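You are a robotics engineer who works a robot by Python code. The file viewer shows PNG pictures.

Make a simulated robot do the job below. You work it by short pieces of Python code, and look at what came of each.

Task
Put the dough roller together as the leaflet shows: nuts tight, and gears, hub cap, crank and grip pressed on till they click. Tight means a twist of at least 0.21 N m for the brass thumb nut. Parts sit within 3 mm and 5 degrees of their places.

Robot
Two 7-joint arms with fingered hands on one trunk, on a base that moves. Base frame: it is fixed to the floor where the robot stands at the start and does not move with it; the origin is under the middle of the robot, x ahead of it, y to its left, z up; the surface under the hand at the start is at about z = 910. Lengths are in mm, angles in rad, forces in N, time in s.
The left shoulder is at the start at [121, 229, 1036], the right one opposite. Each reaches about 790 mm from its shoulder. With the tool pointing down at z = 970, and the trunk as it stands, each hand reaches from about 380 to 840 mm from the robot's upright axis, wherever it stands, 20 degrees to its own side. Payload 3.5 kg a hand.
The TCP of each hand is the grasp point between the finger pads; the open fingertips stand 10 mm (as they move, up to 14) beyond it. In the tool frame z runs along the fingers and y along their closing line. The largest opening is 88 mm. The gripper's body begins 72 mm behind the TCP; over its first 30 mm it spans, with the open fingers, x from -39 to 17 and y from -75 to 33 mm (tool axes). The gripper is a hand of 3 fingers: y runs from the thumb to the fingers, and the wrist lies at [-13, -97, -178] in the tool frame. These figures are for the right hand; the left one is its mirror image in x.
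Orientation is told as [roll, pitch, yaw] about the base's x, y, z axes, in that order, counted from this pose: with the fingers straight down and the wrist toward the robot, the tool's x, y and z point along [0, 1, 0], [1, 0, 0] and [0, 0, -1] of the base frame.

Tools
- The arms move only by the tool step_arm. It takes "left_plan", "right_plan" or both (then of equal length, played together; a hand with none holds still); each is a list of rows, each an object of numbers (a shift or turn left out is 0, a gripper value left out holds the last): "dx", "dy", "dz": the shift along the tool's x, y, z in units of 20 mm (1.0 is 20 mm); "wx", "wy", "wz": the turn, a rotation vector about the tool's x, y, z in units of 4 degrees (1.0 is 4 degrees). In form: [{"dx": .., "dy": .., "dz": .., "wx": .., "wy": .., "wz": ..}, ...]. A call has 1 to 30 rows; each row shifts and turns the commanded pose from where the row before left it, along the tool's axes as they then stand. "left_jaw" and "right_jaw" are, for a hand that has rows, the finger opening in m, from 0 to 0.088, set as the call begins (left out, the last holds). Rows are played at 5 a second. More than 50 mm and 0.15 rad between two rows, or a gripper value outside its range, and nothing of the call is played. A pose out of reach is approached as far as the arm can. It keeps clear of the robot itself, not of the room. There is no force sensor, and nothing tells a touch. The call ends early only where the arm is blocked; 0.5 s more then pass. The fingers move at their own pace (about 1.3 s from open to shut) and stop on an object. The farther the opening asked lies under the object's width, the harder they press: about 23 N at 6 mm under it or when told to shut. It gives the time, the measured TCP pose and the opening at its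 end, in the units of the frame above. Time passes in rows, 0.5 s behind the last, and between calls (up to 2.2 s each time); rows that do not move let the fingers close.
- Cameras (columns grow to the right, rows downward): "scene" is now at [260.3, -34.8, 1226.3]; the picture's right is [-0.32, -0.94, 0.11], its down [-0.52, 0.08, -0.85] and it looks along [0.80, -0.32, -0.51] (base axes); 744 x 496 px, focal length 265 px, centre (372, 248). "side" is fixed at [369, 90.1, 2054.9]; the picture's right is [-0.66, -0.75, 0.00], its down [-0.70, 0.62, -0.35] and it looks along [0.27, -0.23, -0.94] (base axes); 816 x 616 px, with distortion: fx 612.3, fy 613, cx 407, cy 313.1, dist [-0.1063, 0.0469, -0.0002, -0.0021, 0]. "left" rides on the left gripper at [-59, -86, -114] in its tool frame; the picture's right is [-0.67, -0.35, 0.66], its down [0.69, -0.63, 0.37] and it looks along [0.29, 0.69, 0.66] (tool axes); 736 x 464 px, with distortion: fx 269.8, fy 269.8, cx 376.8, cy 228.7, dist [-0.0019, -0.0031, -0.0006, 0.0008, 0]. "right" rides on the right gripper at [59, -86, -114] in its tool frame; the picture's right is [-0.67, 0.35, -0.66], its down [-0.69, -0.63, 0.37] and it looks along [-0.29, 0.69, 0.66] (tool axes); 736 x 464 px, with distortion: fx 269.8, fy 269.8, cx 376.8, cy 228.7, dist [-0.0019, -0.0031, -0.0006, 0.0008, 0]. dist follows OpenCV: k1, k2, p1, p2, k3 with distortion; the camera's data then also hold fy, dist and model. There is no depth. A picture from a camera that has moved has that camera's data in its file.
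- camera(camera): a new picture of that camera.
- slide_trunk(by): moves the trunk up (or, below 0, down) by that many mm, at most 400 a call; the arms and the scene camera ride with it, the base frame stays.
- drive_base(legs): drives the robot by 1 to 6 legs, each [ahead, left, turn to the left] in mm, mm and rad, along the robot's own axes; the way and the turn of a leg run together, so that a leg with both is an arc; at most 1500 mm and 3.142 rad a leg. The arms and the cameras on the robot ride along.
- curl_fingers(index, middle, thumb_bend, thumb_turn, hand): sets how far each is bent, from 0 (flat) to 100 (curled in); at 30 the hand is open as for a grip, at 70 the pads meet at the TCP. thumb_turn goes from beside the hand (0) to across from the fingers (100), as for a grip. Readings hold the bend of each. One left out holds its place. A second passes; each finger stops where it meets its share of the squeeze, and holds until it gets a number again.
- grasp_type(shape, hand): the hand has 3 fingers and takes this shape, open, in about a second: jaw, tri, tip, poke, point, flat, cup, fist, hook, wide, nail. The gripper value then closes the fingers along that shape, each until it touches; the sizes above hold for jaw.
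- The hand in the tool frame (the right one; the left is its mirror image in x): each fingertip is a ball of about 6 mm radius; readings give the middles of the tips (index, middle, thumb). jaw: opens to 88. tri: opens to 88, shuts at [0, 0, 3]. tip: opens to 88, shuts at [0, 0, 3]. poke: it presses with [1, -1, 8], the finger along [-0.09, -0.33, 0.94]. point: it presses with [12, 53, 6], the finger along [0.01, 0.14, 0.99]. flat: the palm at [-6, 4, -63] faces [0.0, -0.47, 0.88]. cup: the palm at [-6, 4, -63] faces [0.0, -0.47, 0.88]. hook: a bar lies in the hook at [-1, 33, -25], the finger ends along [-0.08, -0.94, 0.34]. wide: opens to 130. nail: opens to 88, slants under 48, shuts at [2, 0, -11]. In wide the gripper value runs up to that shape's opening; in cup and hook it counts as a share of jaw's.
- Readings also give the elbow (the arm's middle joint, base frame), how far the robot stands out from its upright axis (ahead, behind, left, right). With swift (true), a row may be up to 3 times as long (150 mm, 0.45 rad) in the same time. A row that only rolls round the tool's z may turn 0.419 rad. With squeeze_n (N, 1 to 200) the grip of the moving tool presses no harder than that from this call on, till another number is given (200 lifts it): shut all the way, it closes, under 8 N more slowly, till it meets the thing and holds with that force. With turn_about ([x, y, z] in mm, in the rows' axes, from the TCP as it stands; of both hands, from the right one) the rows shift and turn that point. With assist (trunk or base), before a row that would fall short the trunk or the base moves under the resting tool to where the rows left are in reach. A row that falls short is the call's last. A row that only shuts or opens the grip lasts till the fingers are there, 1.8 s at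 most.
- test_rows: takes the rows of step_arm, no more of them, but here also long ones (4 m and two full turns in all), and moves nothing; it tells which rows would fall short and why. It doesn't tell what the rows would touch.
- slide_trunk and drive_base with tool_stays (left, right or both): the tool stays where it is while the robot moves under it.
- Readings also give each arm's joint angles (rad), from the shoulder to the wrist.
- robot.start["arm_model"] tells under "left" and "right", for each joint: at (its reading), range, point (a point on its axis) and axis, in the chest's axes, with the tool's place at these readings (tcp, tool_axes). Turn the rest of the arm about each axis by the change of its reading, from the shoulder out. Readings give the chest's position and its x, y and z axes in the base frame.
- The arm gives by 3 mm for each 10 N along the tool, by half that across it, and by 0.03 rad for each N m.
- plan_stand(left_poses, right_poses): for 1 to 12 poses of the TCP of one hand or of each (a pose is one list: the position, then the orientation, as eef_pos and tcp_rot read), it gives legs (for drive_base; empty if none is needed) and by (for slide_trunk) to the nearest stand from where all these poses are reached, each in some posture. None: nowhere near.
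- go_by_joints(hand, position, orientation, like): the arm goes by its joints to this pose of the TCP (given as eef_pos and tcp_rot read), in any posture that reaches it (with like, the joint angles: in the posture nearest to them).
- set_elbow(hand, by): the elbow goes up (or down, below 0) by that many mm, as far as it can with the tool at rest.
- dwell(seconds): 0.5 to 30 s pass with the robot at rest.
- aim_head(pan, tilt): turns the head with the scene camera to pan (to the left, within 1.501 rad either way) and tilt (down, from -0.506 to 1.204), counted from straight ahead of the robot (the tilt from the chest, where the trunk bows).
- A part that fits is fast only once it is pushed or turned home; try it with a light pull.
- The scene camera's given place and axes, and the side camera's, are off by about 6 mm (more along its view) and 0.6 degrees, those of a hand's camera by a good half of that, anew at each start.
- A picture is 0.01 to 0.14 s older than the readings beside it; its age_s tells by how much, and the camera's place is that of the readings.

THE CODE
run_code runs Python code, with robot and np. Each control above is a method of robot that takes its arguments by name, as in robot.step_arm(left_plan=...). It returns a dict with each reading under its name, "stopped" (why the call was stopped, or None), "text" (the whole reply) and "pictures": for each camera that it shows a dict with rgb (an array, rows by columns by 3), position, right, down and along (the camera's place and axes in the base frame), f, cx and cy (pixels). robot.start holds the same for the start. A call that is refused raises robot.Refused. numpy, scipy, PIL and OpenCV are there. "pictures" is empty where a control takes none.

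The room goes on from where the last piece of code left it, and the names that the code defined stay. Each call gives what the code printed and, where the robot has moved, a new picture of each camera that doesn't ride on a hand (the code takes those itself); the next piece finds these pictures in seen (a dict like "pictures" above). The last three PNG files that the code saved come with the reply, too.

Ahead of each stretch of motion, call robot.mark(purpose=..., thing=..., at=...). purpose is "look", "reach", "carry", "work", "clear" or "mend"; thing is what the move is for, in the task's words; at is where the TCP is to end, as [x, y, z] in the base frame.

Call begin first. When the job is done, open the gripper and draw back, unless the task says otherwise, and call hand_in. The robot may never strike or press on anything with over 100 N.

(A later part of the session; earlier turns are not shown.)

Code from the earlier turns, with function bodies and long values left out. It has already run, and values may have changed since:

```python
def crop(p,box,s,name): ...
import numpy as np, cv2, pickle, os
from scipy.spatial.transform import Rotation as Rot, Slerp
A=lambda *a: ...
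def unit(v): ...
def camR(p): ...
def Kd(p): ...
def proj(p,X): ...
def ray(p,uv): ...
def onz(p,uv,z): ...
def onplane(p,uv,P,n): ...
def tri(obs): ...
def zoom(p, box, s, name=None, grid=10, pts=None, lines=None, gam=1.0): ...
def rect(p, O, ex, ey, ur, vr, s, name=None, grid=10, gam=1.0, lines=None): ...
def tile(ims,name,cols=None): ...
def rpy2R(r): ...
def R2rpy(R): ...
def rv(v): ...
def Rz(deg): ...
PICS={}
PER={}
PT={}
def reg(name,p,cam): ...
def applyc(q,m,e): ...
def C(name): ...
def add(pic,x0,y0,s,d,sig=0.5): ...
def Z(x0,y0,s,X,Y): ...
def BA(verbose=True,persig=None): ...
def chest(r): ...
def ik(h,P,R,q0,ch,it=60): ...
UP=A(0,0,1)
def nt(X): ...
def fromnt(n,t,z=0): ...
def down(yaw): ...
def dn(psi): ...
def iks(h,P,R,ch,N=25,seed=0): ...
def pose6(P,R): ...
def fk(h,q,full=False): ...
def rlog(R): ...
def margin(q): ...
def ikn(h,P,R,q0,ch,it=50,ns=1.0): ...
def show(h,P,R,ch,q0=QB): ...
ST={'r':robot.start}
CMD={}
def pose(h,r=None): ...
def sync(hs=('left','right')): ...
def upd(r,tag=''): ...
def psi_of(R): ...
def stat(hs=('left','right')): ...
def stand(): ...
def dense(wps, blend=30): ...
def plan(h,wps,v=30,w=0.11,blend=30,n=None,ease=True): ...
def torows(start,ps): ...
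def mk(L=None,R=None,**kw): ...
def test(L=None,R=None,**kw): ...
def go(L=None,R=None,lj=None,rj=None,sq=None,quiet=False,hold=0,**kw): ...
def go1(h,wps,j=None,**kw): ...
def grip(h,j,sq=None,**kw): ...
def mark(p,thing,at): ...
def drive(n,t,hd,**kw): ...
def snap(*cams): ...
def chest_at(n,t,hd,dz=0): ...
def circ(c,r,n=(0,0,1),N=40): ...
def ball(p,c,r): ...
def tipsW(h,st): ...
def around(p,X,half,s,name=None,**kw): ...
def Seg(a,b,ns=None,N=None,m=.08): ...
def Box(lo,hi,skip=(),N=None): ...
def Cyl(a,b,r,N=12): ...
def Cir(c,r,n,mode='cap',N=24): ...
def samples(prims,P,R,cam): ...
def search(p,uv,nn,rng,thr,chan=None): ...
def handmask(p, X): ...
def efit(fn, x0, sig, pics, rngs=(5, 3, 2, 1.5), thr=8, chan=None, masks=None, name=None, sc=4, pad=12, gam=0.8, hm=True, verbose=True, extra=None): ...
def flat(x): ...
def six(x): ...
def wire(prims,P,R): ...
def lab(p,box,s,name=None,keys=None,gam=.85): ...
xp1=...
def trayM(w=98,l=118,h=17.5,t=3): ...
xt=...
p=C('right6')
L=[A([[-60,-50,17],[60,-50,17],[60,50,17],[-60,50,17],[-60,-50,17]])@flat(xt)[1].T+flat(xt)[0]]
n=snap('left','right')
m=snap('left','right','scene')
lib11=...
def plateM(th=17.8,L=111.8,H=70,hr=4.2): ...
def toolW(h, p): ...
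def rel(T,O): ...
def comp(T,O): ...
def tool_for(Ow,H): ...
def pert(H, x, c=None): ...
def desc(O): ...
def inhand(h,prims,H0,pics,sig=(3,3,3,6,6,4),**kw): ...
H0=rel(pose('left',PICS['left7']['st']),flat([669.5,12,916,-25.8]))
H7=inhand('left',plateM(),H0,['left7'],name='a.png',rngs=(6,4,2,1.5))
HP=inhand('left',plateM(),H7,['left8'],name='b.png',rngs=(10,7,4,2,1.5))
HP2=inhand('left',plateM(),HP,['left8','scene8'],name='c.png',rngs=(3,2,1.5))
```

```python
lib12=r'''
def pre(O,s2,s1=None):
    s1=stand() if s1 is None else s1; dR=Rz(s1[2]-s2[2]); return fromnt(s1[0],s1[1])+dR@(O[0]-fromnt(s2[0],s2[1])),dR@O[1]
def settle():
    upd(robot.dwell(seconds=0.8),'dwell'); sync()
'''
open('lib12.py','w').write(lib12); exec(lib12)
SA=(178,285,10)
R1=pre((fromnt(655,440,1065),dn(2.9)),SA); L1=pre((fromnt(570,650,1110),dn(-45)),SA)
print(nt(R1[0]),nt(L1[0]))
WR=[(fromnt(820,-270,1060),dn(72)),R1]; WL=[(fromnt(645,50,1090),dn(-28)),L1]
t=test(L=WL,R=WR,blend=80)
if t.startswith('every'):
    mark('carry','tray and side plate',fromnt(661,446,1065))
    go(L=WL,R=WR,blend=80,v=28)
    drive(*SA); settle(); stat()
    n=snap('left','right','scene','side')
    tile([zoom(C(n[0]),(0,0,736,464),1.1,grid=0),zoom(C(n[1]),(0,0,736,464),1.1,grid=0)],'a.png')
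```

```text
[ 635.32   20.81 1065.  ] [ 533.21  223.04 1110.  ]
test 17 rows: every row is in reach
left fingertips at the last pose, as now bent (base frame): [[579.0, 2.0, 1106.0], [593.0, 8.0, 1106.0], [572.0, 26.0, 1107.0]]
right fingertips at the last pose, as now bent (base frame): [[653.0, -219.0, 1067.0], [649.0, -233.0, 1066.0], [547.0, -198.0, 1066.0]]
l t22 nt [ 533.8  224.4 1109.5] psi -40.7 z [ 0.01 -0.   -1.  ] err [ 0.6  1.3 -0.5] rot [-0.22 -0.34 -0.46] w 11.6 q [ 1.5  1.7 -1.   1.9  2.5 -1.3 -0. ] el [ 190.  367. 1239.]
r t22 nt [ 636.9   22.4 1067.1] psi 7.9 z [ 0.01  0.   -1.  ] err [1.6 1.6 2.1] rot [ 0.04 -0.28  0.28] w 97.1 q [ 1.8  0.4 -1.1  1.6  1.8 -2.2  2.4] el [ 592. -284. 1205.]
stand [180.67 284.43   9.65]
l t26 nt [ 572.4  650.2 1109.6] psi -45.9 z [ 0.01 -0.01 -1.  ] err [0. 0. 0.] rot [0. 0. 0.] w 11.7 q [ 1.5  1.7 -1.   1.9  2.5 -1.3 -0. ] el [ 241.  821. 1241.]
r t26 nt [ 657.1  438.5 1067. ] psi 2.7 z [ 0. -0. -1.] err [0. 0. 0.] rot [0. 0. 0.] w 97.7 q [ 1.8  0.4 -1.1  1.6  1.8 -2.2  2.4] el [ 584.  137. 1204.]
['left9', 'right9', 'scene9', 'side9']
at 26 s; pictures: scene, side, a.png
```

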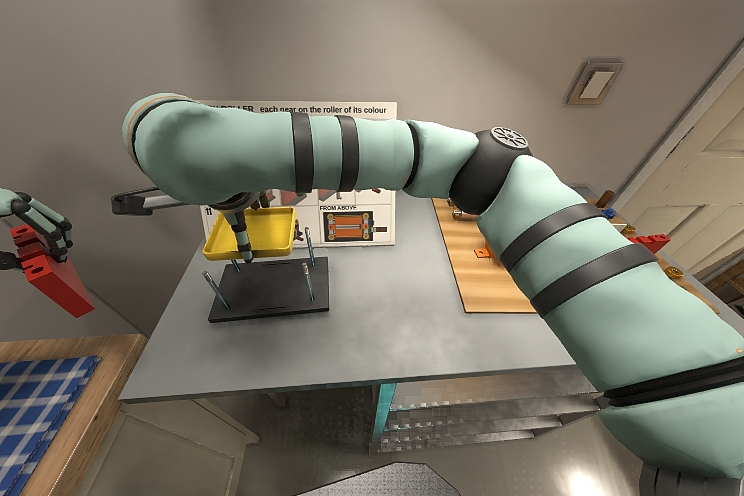

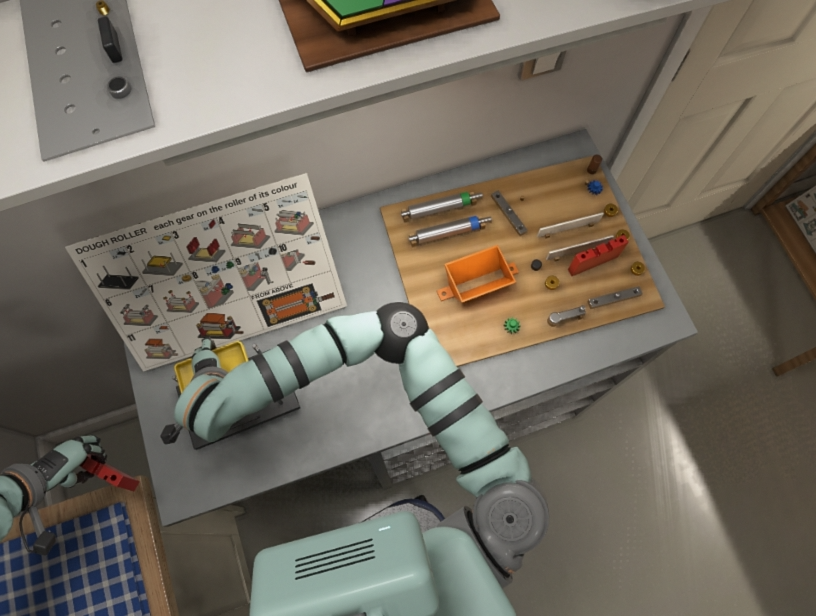

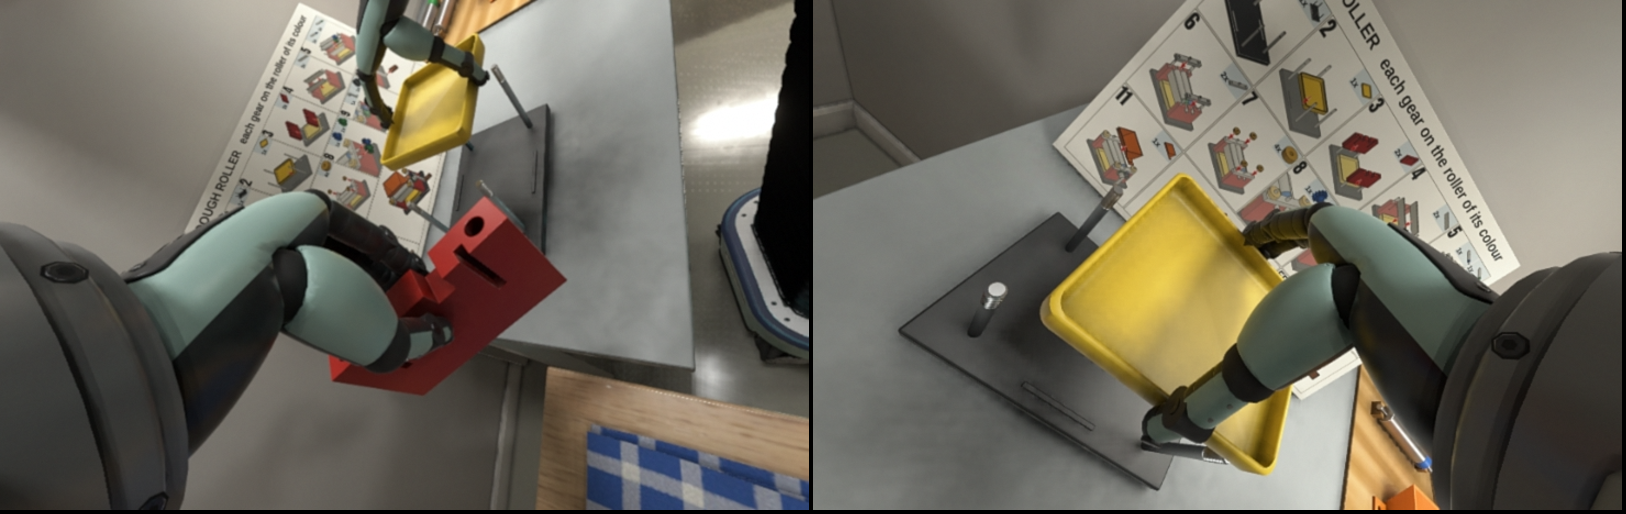

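```python
KS=[k for k in PT if k[0] in 'bsf' and k[1] in 'FBT']
lab(C('right9'),(70,100,450,464),4,'a.png',KS,gam=.7); lab(C('left9'),(250,0,520,240),5.5,'b.png',KS,gam=.7); lab(C('scene9'),(190,195,400,330),7.5,'c.png',KS,gam=.7)
```

```text
at 26 s; pictures: a.png, b.png, c.png
```

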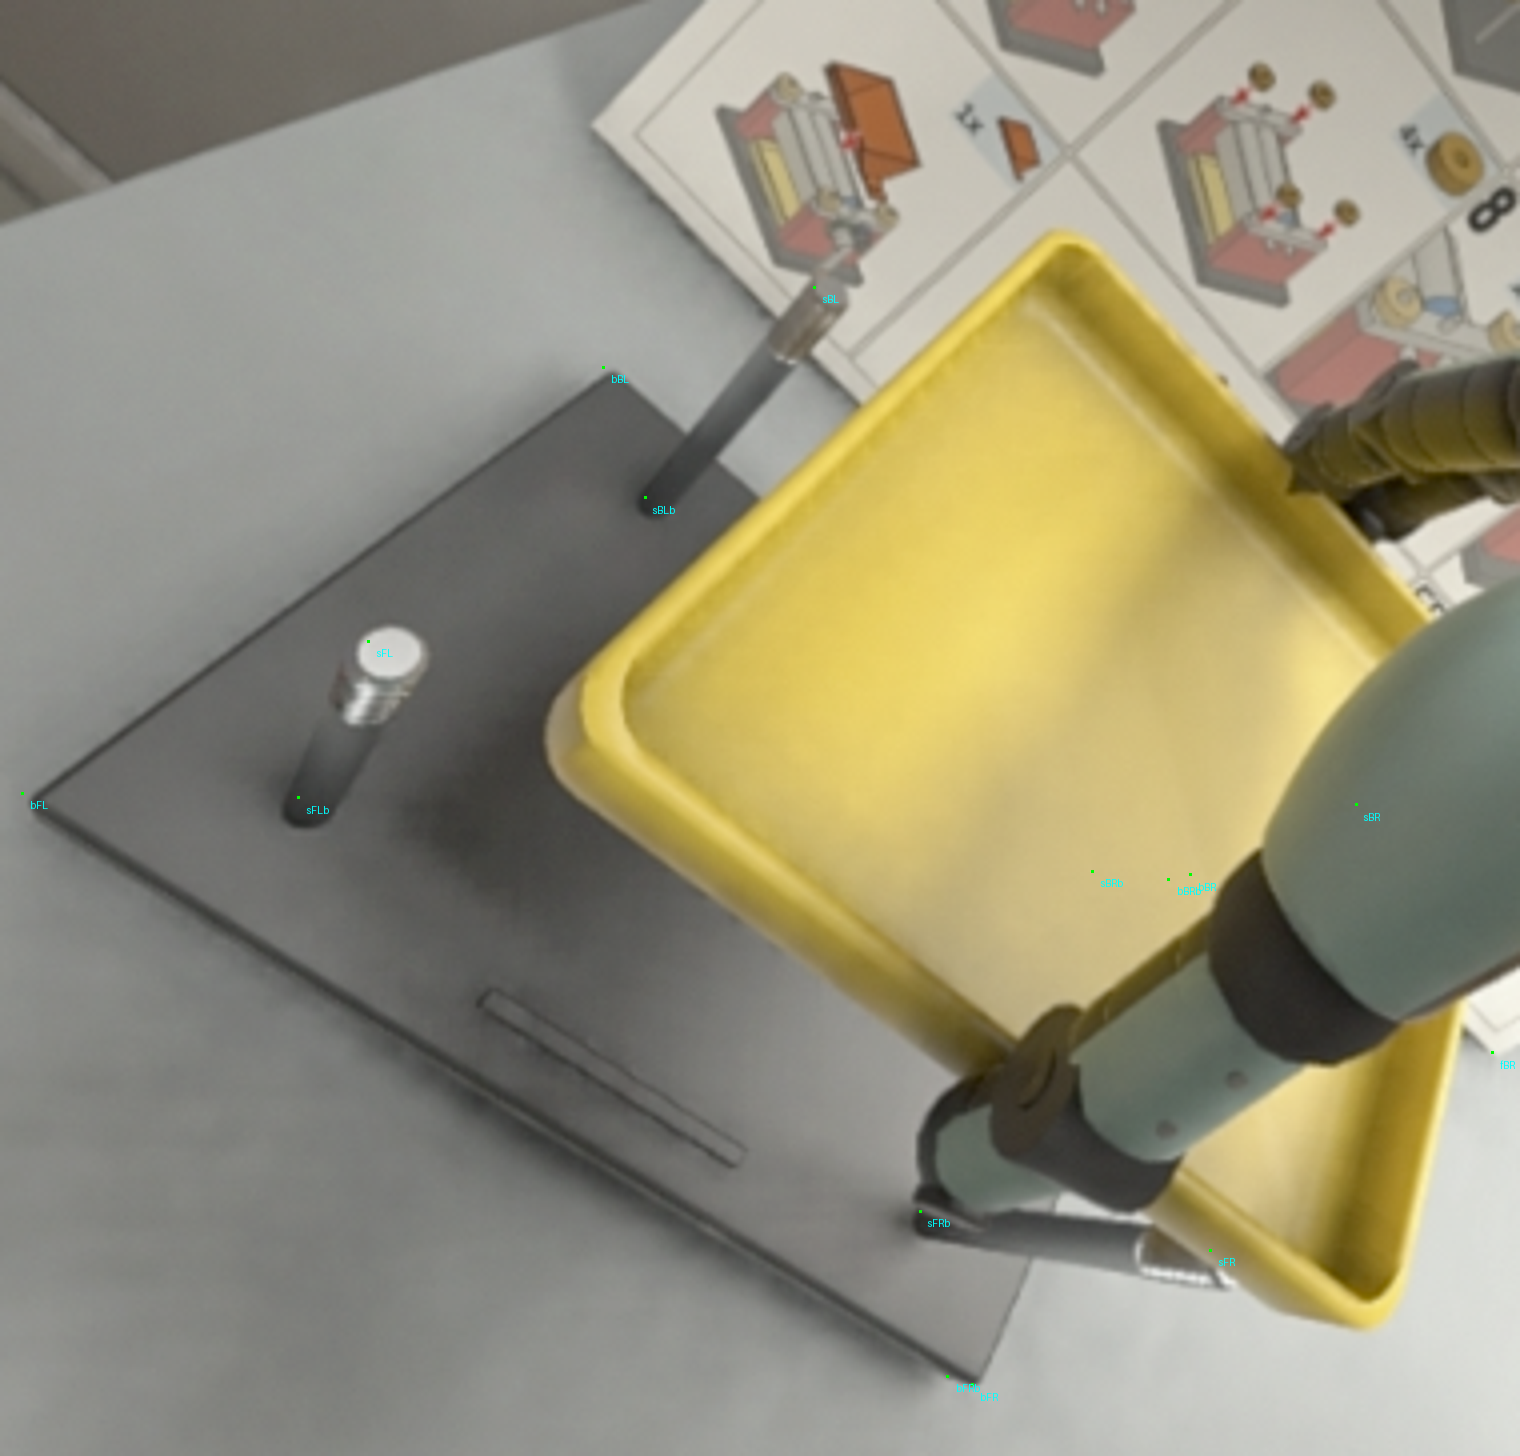

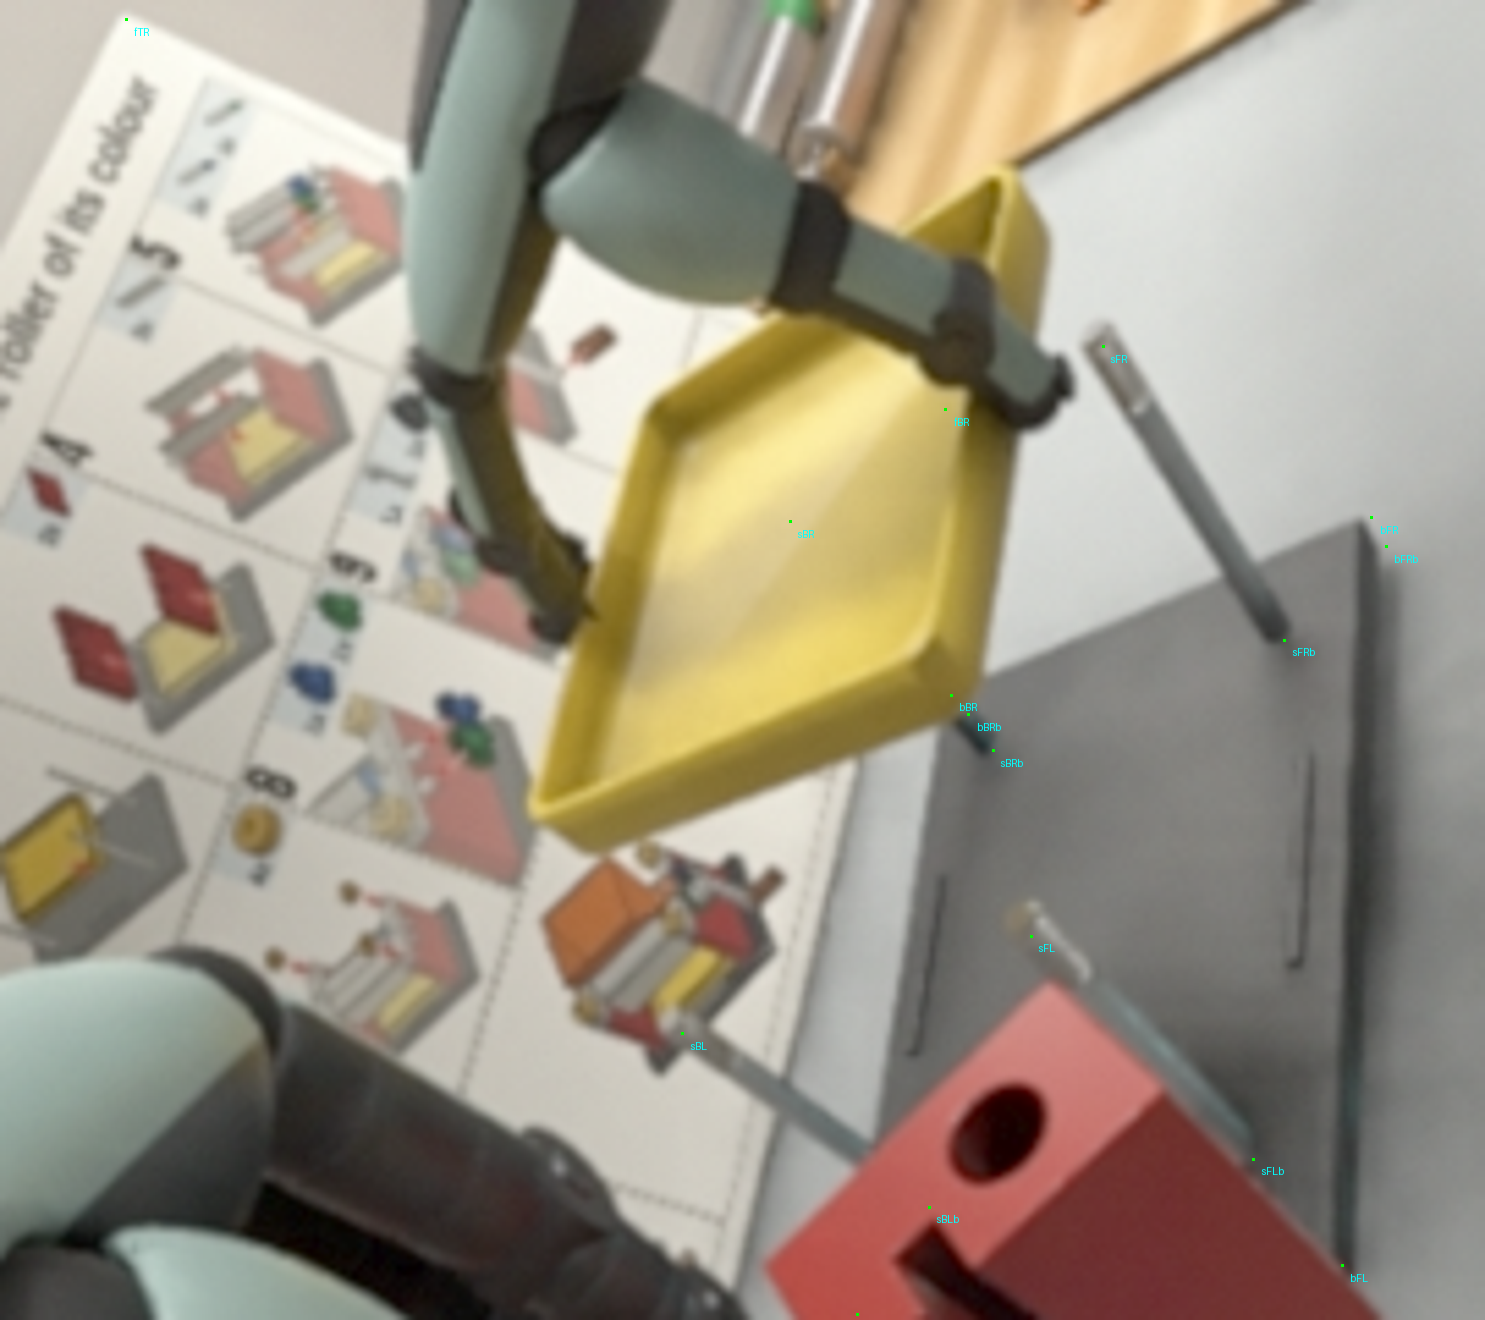

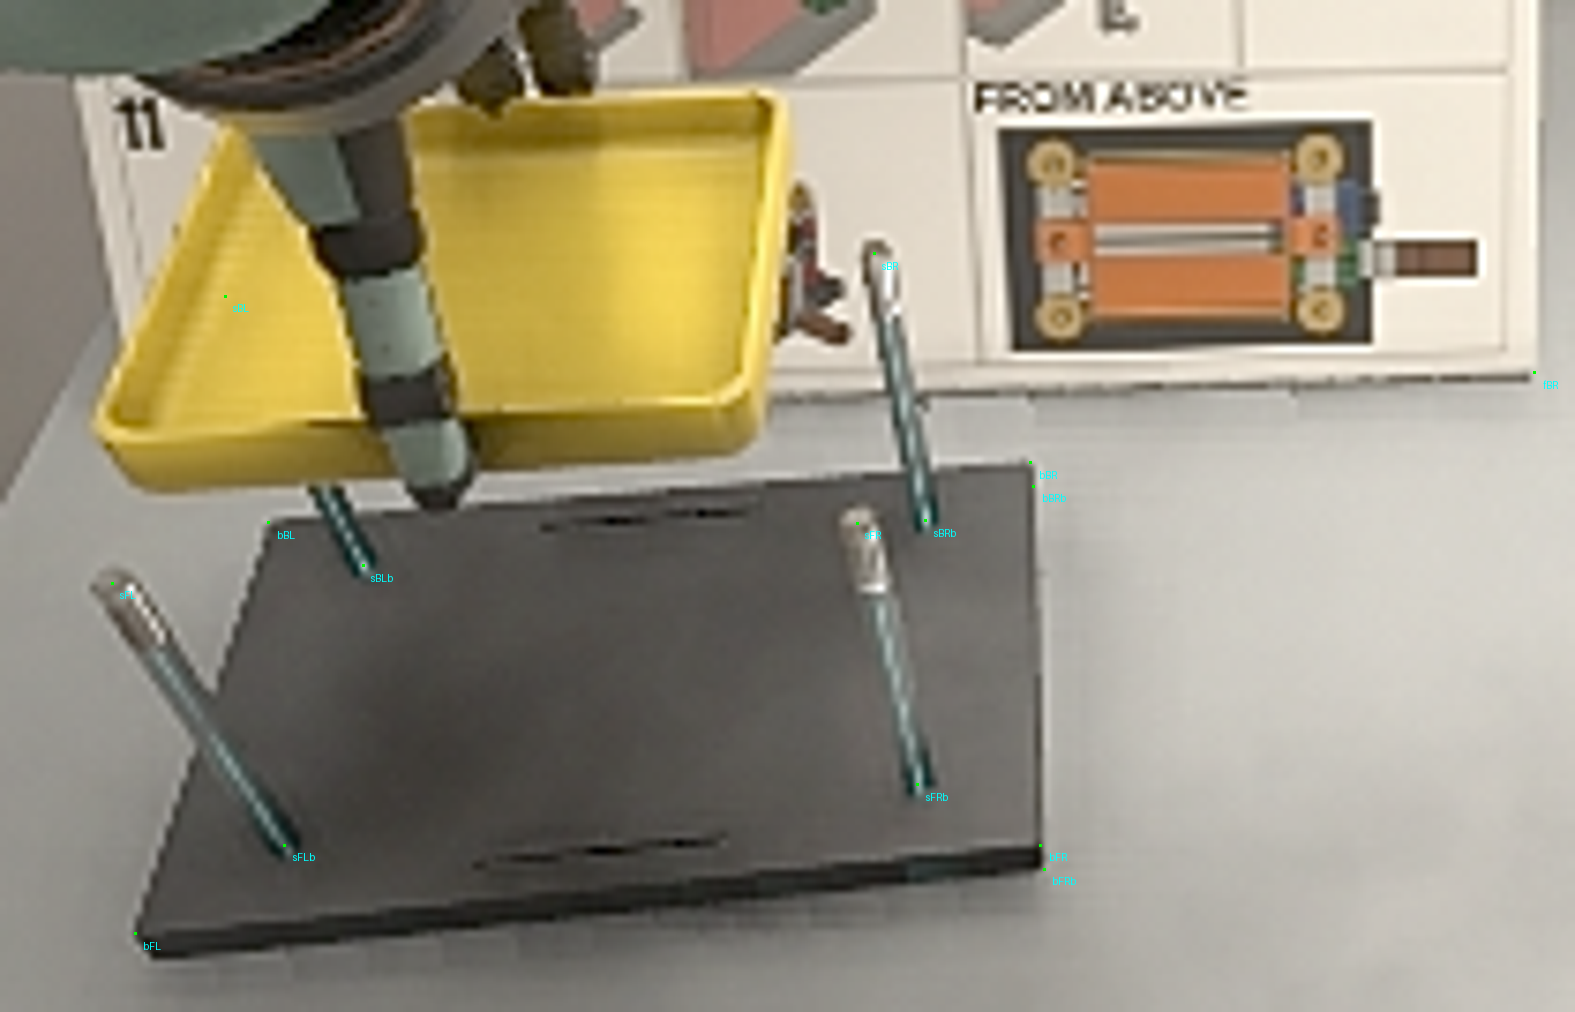

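```python
add('right9',70,100,4,dict(sFL=(390,652),sFLb=(307,806),sBL=(829,293),sBLb=(656,504),bFL=(33,800),bBL=(614,368),bFR=(977,1383)),0.5)
add('left9',250,0,5.5,dict(fTR=(124,12),sFR=(1099,336),sFRb=(1277,634),bFR=(1361,517),bFRb=(1377,545),sFL=(1023,920),sBRb=(985,745)),0.6)
add('scene9',190,195,7.5,dict(sFL=(112,585),sFLb=(288,845),sBLb=(365,564),sFR=(858,523),sFRb=(920,783),sBR=(876,254),sBRb=(926,520),bFL=(135,936),bBL=(270,522),bBR=(1032,463),bFR=(1043,847),bFRb=(1044,868),fBR=(1534,374)),0.6)
sd=BA()
for k in ['dFL','sFL','sFR','sBL','sBR','sFLb','bFL','bFR','bBR','bBL']: print(k,nt(PT[k]).round(1),sd[k].round(1))
lib13=r'''
def baseM(sx=44,sy=75,H=100,r=3.75,bx=64,by=105,th=10,z0=0,plate=True,studs=(0,1,2,3)):
    # origin: middle of the plate's top; x toward the wall, y to the left
    o=Box((-bx,-by,-th),(bx,by,0),N=16) if plate else []
    o=[q for q in o if abs((q[2]-q[1])[2])<1]
    for i,(a,b) in enumerate(((-1,1),(-1,-1),(1,1),(1,-1))):
        if i in studs: o+=[Cyl((a*sx,b*sy,z0+3),(a*sx,b*sy,H-3),r,N=14),Cir((a*sx,b*sy,H-.3),r-.3,(0,0,1),'far',16)]
    return o
'''
open('lib13.py','w').write(lib13); exec(lib13)
c=nt(np.mean([PT['s'+k+'b'] for k in('FL','FR','BL','BR')],0))
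xb=efit(lambda x,p:[(baseM(*x[4:11]),*flat(x))],[*c,2.9,44,75,100,3.75,64,105,10],[2,2,2,1,1,1,1,.5,1,1,1],['right9','left9','scene9','scene0','side0','left0'],name='a.png',sc=3,rngs=(2,1.5,1.2),thr=5)
```

```text
scene [ 0.68  2.63 -3.82 -0.69 -3.05  9.6 ] +- [1.   1.42 1.17 1.92 1.58 1.47]
side [-1.71  2.86 -3.05 -2.14 -5.56  2.06] +- [2.27 2.47 1.78 2.08 1.82 1.04]
left [-1.36  1.68  3.95 -1.81  6.31  2.01] +- [1.08 0.9  1.18 1.59 1.58 1.39]
right [ 0.37 -3.22  0.06 -2.82  2.34 -4.07] +- [1.05 0.87 1.16 1.58 1.53 1.47]
scene0 56 rms 0.29 [-0.03  0.05 -0.03  0.5  -0.35 -0.22] []
side0 58 rms 0.23 [0. 0. 0. 0. 0. 0.] []
left0 28 rms 0.37 [-0.01  0.05 -0.08  0.11  0.44 -0.28] [('sBLb', [1.3, 0.5])]
right0 30 rms 0.36 [ 0.18 -0.29 -0.22 -1.33  0.96  0.11] []
left2 27 rms 0.27 [ 1.29 -1.14 -0.3  -1.49  0.25  0.94] []
right2 28 rms 0.29 [ 0.22  1.03 -0.77  0.87  0.02 -1.54] [('dFR', [-0.7, -1.4])]
scene2 38 rms 0.27 [-0.59 -0.19  0.21  0.35  1.18  1.57] []
right3 16 rms 0.23 [-0.32  0.05  0.37  1.07  0.91 -0.11] []
left3 14 rms 0.25 [ 0.18  0.04  0.19 -0.01 -1.08 -0.11] []
right9 7 rms 0.27 [-0.   -0.01 -0.04 -0.81 -0.01  0.38] []
left9 7 rms 0.27 [-0.09  0.15 -0.13  0.7   1.01 -0.12] []
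scene9 13 rms 0.20 [ 0.03 -0.04 -0.01 -0.21 -0.04 -0.19] []
dFL [581.1  82.4 915.9] [0.7 0.6 1.5]
sFL [ 613.1  517.9 1023.9] [0.7 0.7 1.5]
sFR [ 620.7  368.3 1023.9] [0.7 0.7 1.5]
sBL [ 701.1  522.3 1023.9] [0.7 0.7 1.5]
sBR [ 708.7  372.4 1023.8] [0.7 0.7 1.5]
sFLb [613.  518.  924.1] [0.7 0.7 1.6]
bFL [591.2 545.5 924.1] [0.8 0.8 1.6]
bFR [601.9 338.  924. ] [0.7 0.7 1.6]
bBR [729.1 344.1 924.1] [1.  0.7 1.6]
bBL [719.2 552.7 924.1] [0.9 0.8 1.6]
fit [660.79 445.32 923.69   2.86  43.95  74.95  99.31   3.71  64.18 104.55  12.11] sd [0.06 0.04 0.12 0.03 0.06 0.05 0.2  0.03 0.08 0.08 0.24]  right9 96/173 0.31 left9 156/240 0.29 scene9 180/238 0.30 scene0 211/240 0.25 side0 204/241 0.33 left0 159/236 0.30
at 26 s; pictures: a.png
```

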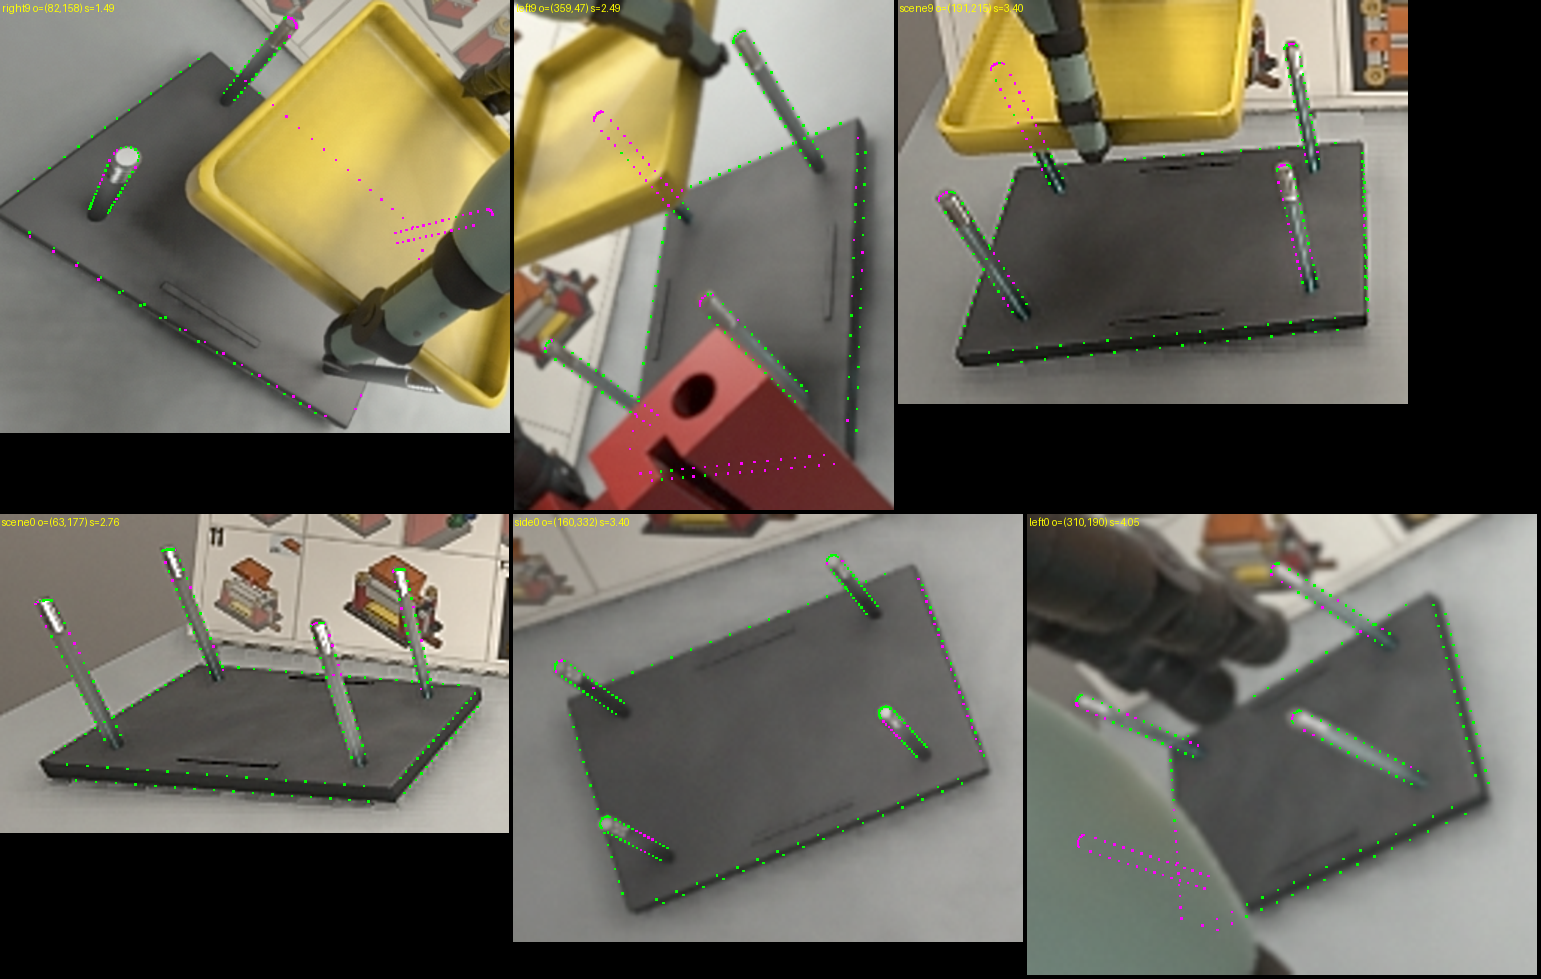

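```python
def traySil(p,O,w=100,l=120,h=18):
    c=O[1].T@(p['position']-O[0]); o=[]
    for k,(a,b) in enumerate(((l/2,w/2),(w/2,l/2))):
        for s in(-1,1):
            near=s*c[k]>a; z=0.6 if near else h-.6; aa=a-(.6 if near else .3)
            e=[(s*aa,-b+8,z),(s*aa,b-8,z)] if k==0 else [(-b+8,s*aa,z),(b-8,s*aa,z)]
            o.append(Seg(*e,N=16))
    return o
yel=lambda f:(f[...,0]+f[...,1])/2-f[...,2]
H0=rel(pose('right',PICS['right7']['st']),flat([856.5,-312,915.7,-4.5]))
def fn(x,p):
    O=comp(toolW('right',p),pert(H0,x)); return [(traySil(p,O,*x[6:9]),*O)]
x=efit(fn,[0,0,0,0,0,0,100,120,18],[3,3,4,6,6,3,1,1,1],['right9','left9','scene9','side9'],name='a.png',chan=yel,rngs=(8,5,3,2,1.5),thr=4)
HT=pert(H0,x); print(HT[0],desc(comp(pose('right'),HT)))
B=flat(xb)
for q in [(492,990),(747,1150),(481,1000),(737,1163)]: print(B[1].T@(onz(C('right9'),Z(70,100,4,*q),925.7)-B[0]))
```

```text
fit [  4.72   0.16  -1.3   -0.07   0.38   0.49 100.27 119.8   16.24] sd [0.1  0.16 0.22 0.31 0.15 0.12 0.34 0.2  0.33]  right9 32/35 0.17 left9 40/45 0.35 scene9 49/49 0.16 side9 17/29 0.23
[ 4.05 -1.63  7.6 ] nt [ 655.31  442.45 1059.39]  rx,ry,yaw [ -0.04   0.32 -87.78]
[-52.53  28.97   2.01]
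[-51.85 -30.47   2.01]
[-54.72  29.29   2.01]
[-54.55 -30.15   2.01]
at 26 s; pictures: a.png
```

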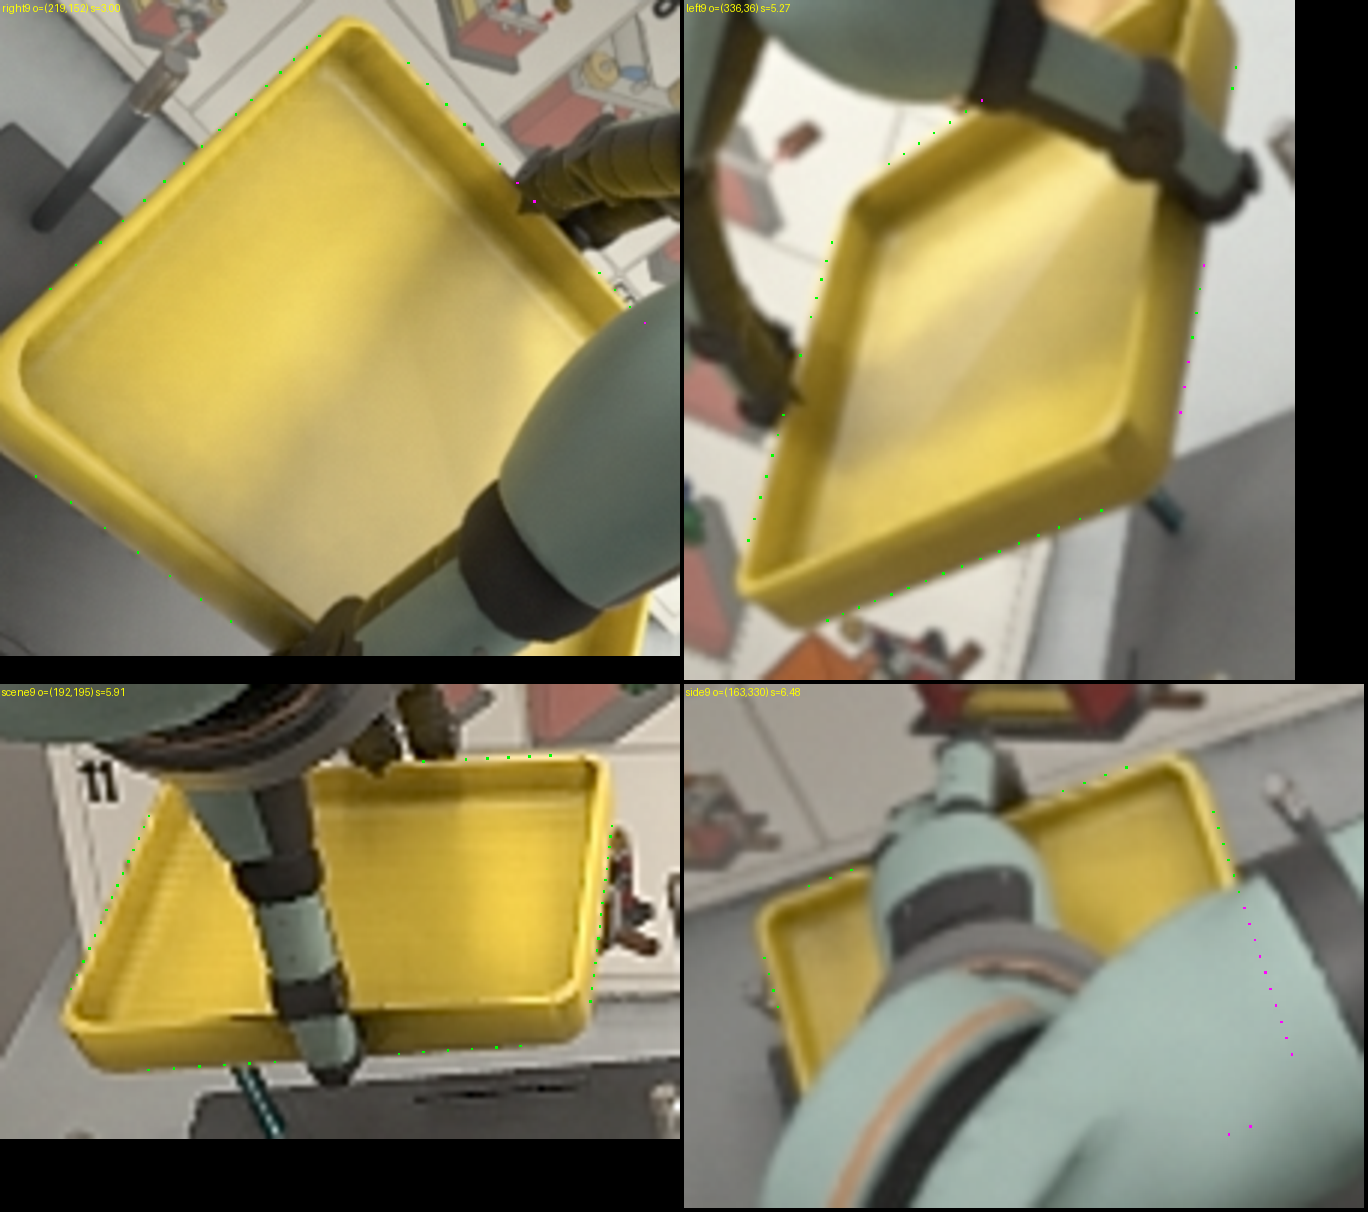

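```python
def onB(x,y,z,yaw=0,B_=None):
    B_=B_ or B; return B_[0]+B_[1]@A(x,y,z),B_[1]@Rz(yaw)
def inB(O):
    o=rel(B,O); return 'inB %s rx,ry,yaw %s'%(o[0].round(2),Rot.from_matrix(o[1]).as_euler('xyz',degrees=True).round(2))
T1=tool_for(onB(0,0,110,-90),HT); T2=tool_for(onB(0,0,9,-90),HT)
mark('carry','tray',tool_for(onB(0,0,0,-90),HT)[0])
go(R=[T1,T2],v=18,blend=20)
n=snap('right','left','scene')
H0=HT
x=efit(fn,[0,0,0,0,0,0,100.2,119.8,16.2],[2,2,2,3,3,2,0,0,0],n,name='a.png',chan=yel,rngs=(4,3,2,1.5),thr=4)
HT=pert(H0,x); print(inB(comp(pose('right'),HT)))
efit(lambda x,p:[(baseM(44,75,99.3,3.7,64.2,104.5,12),*flat(x))],xb[:4],[2,2,2,1],n,name='b.png',sc=3,rngs=(3,2,1.5,1.2),thr=5)
```

```text
r t29 nt [662.2 440.7 941.9] psi 3.2 z [ 0. -0. -1.] err [-0.5 -0.7  1.6] rot [ 0.31  0.11 -0.12] w 97.7 q [ 1.6  0.3 -1.2  1.6  1.5 -2.1  2.3] el [ 582.  134. 1116.]
['right10', 'left10', 'scene10']
fit [ -0.01   1.69   0.39  -0.08  -0.11  -0.06 100.2  119.8   16.2 ] sd [0.07 0.19 0.4  0.36 0.3  0.14 0.   0.   0.  ]  right10 32/34 0.11 left10 16/35 0.39 scene10 26/34 0.20
inB [ 1.19 -0.68 10.2 ] rx,ry,yaw [ -0.02   0.21 -90.06]
fit [661.13 445.22 923.6    2.82] sd [0.05 0.03 0.08 0.04]  right10 85/160 0.32 left10 78/172 0.29 scene10 115/171 0.34
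at 29 s; pictures: scene, side, b.png
```

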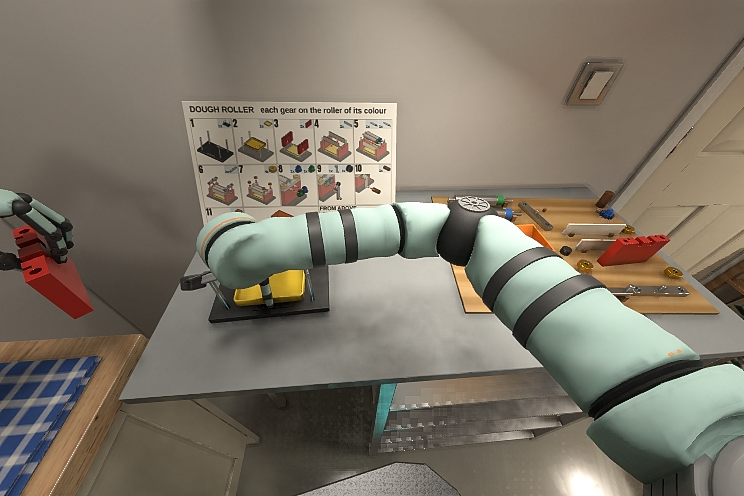

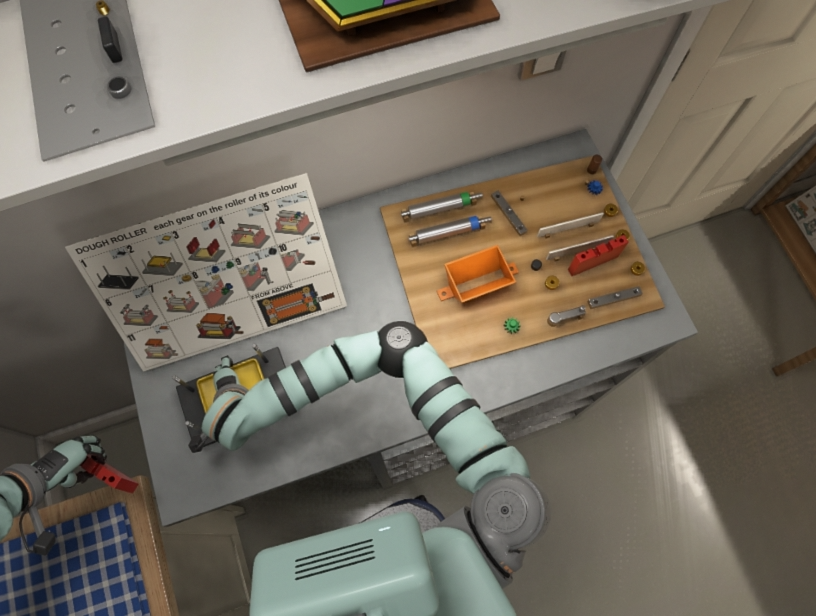

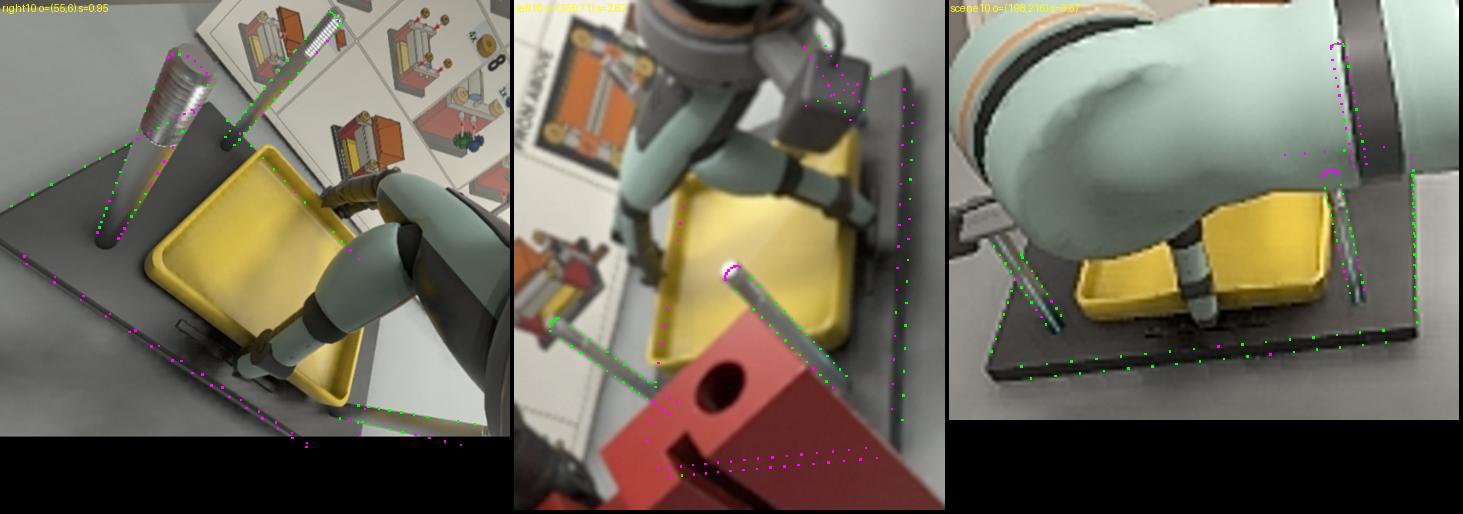

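```python
def nudge(h,d,B_=None,rot=None,about=None):
    B_=B_ or B; P,R=CMD[h]
    if rot is not None:
        dR=rv(B_[1]@np.radians(rot)); c=P if about is None else about+P-pose(h)[0]; P=c+dR@(P-c); R=dR@R
    return P+B_[1]@A(d),R
go(R=[nudge('right',(-.9,.6,-4)),nudge('right',(-.9,.6,-10.4))],v=4,blend=4)
m=snap('right','left','scene'); H0=HT
x=efit(fn,[0,0,0,0,0,0,100.2,119.8,16.2],[2,2,2,3,3,2,0,0,0],m,chan=yel,rngs=(4,3,2,1.5),thr=4); print(inB(comp(pose('right'),pert(H0,x))))
mark('clear','tray',CMD['right'][0]+UP*130)
grip('right',114)
zoom(C('right10'),(330,0,640,250),5,'a.png',grid=0); zoom(C('right10'),(190,30,310,220),6,'b.png',grid=0)
```

```text
r t30 nt [661.3 443.1 935. ] psi 3.0 z [ 0.02 -0.   -1.  ] err [-0.4  1.2  5.1] rot [ 0.37 -0.8  -0.35] w 97.5 q [ 1.6  0.3 -1.3  1.6  1.4 -2.   2.3] el [ 585.  134. 1113.]
['right11', 'left11', 'scene11']
fit [ -2.78  -0.31   0.64   1.04  -0.42  -0.75 100.2  119.8   16.2 ] sd [0.07 0.27 0.52 0.43 0.31 0.15 0.   0.   0.  ]  right11 32/33 0.21 left11 13/35 0.36 scene11 23/32 0.41
inB [ 0.12 -1.03  2.63] rx,ry,yaw [ -0.14  -0.22 -89.55]
r t31 nt [661.7 442.4 930.5] psi 3.2 z [ 0. -0. -1.] err [-0.   0.5  0.6] rot [ 0.32  0.06 -0.12] w 115.1 q [ 1.6  0.3 -1.3  1.6  1.5 -2.   2.3] el [ 584.  136. 1108.]
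at 31 s; pictures: scene, side, a.png, b.png
```

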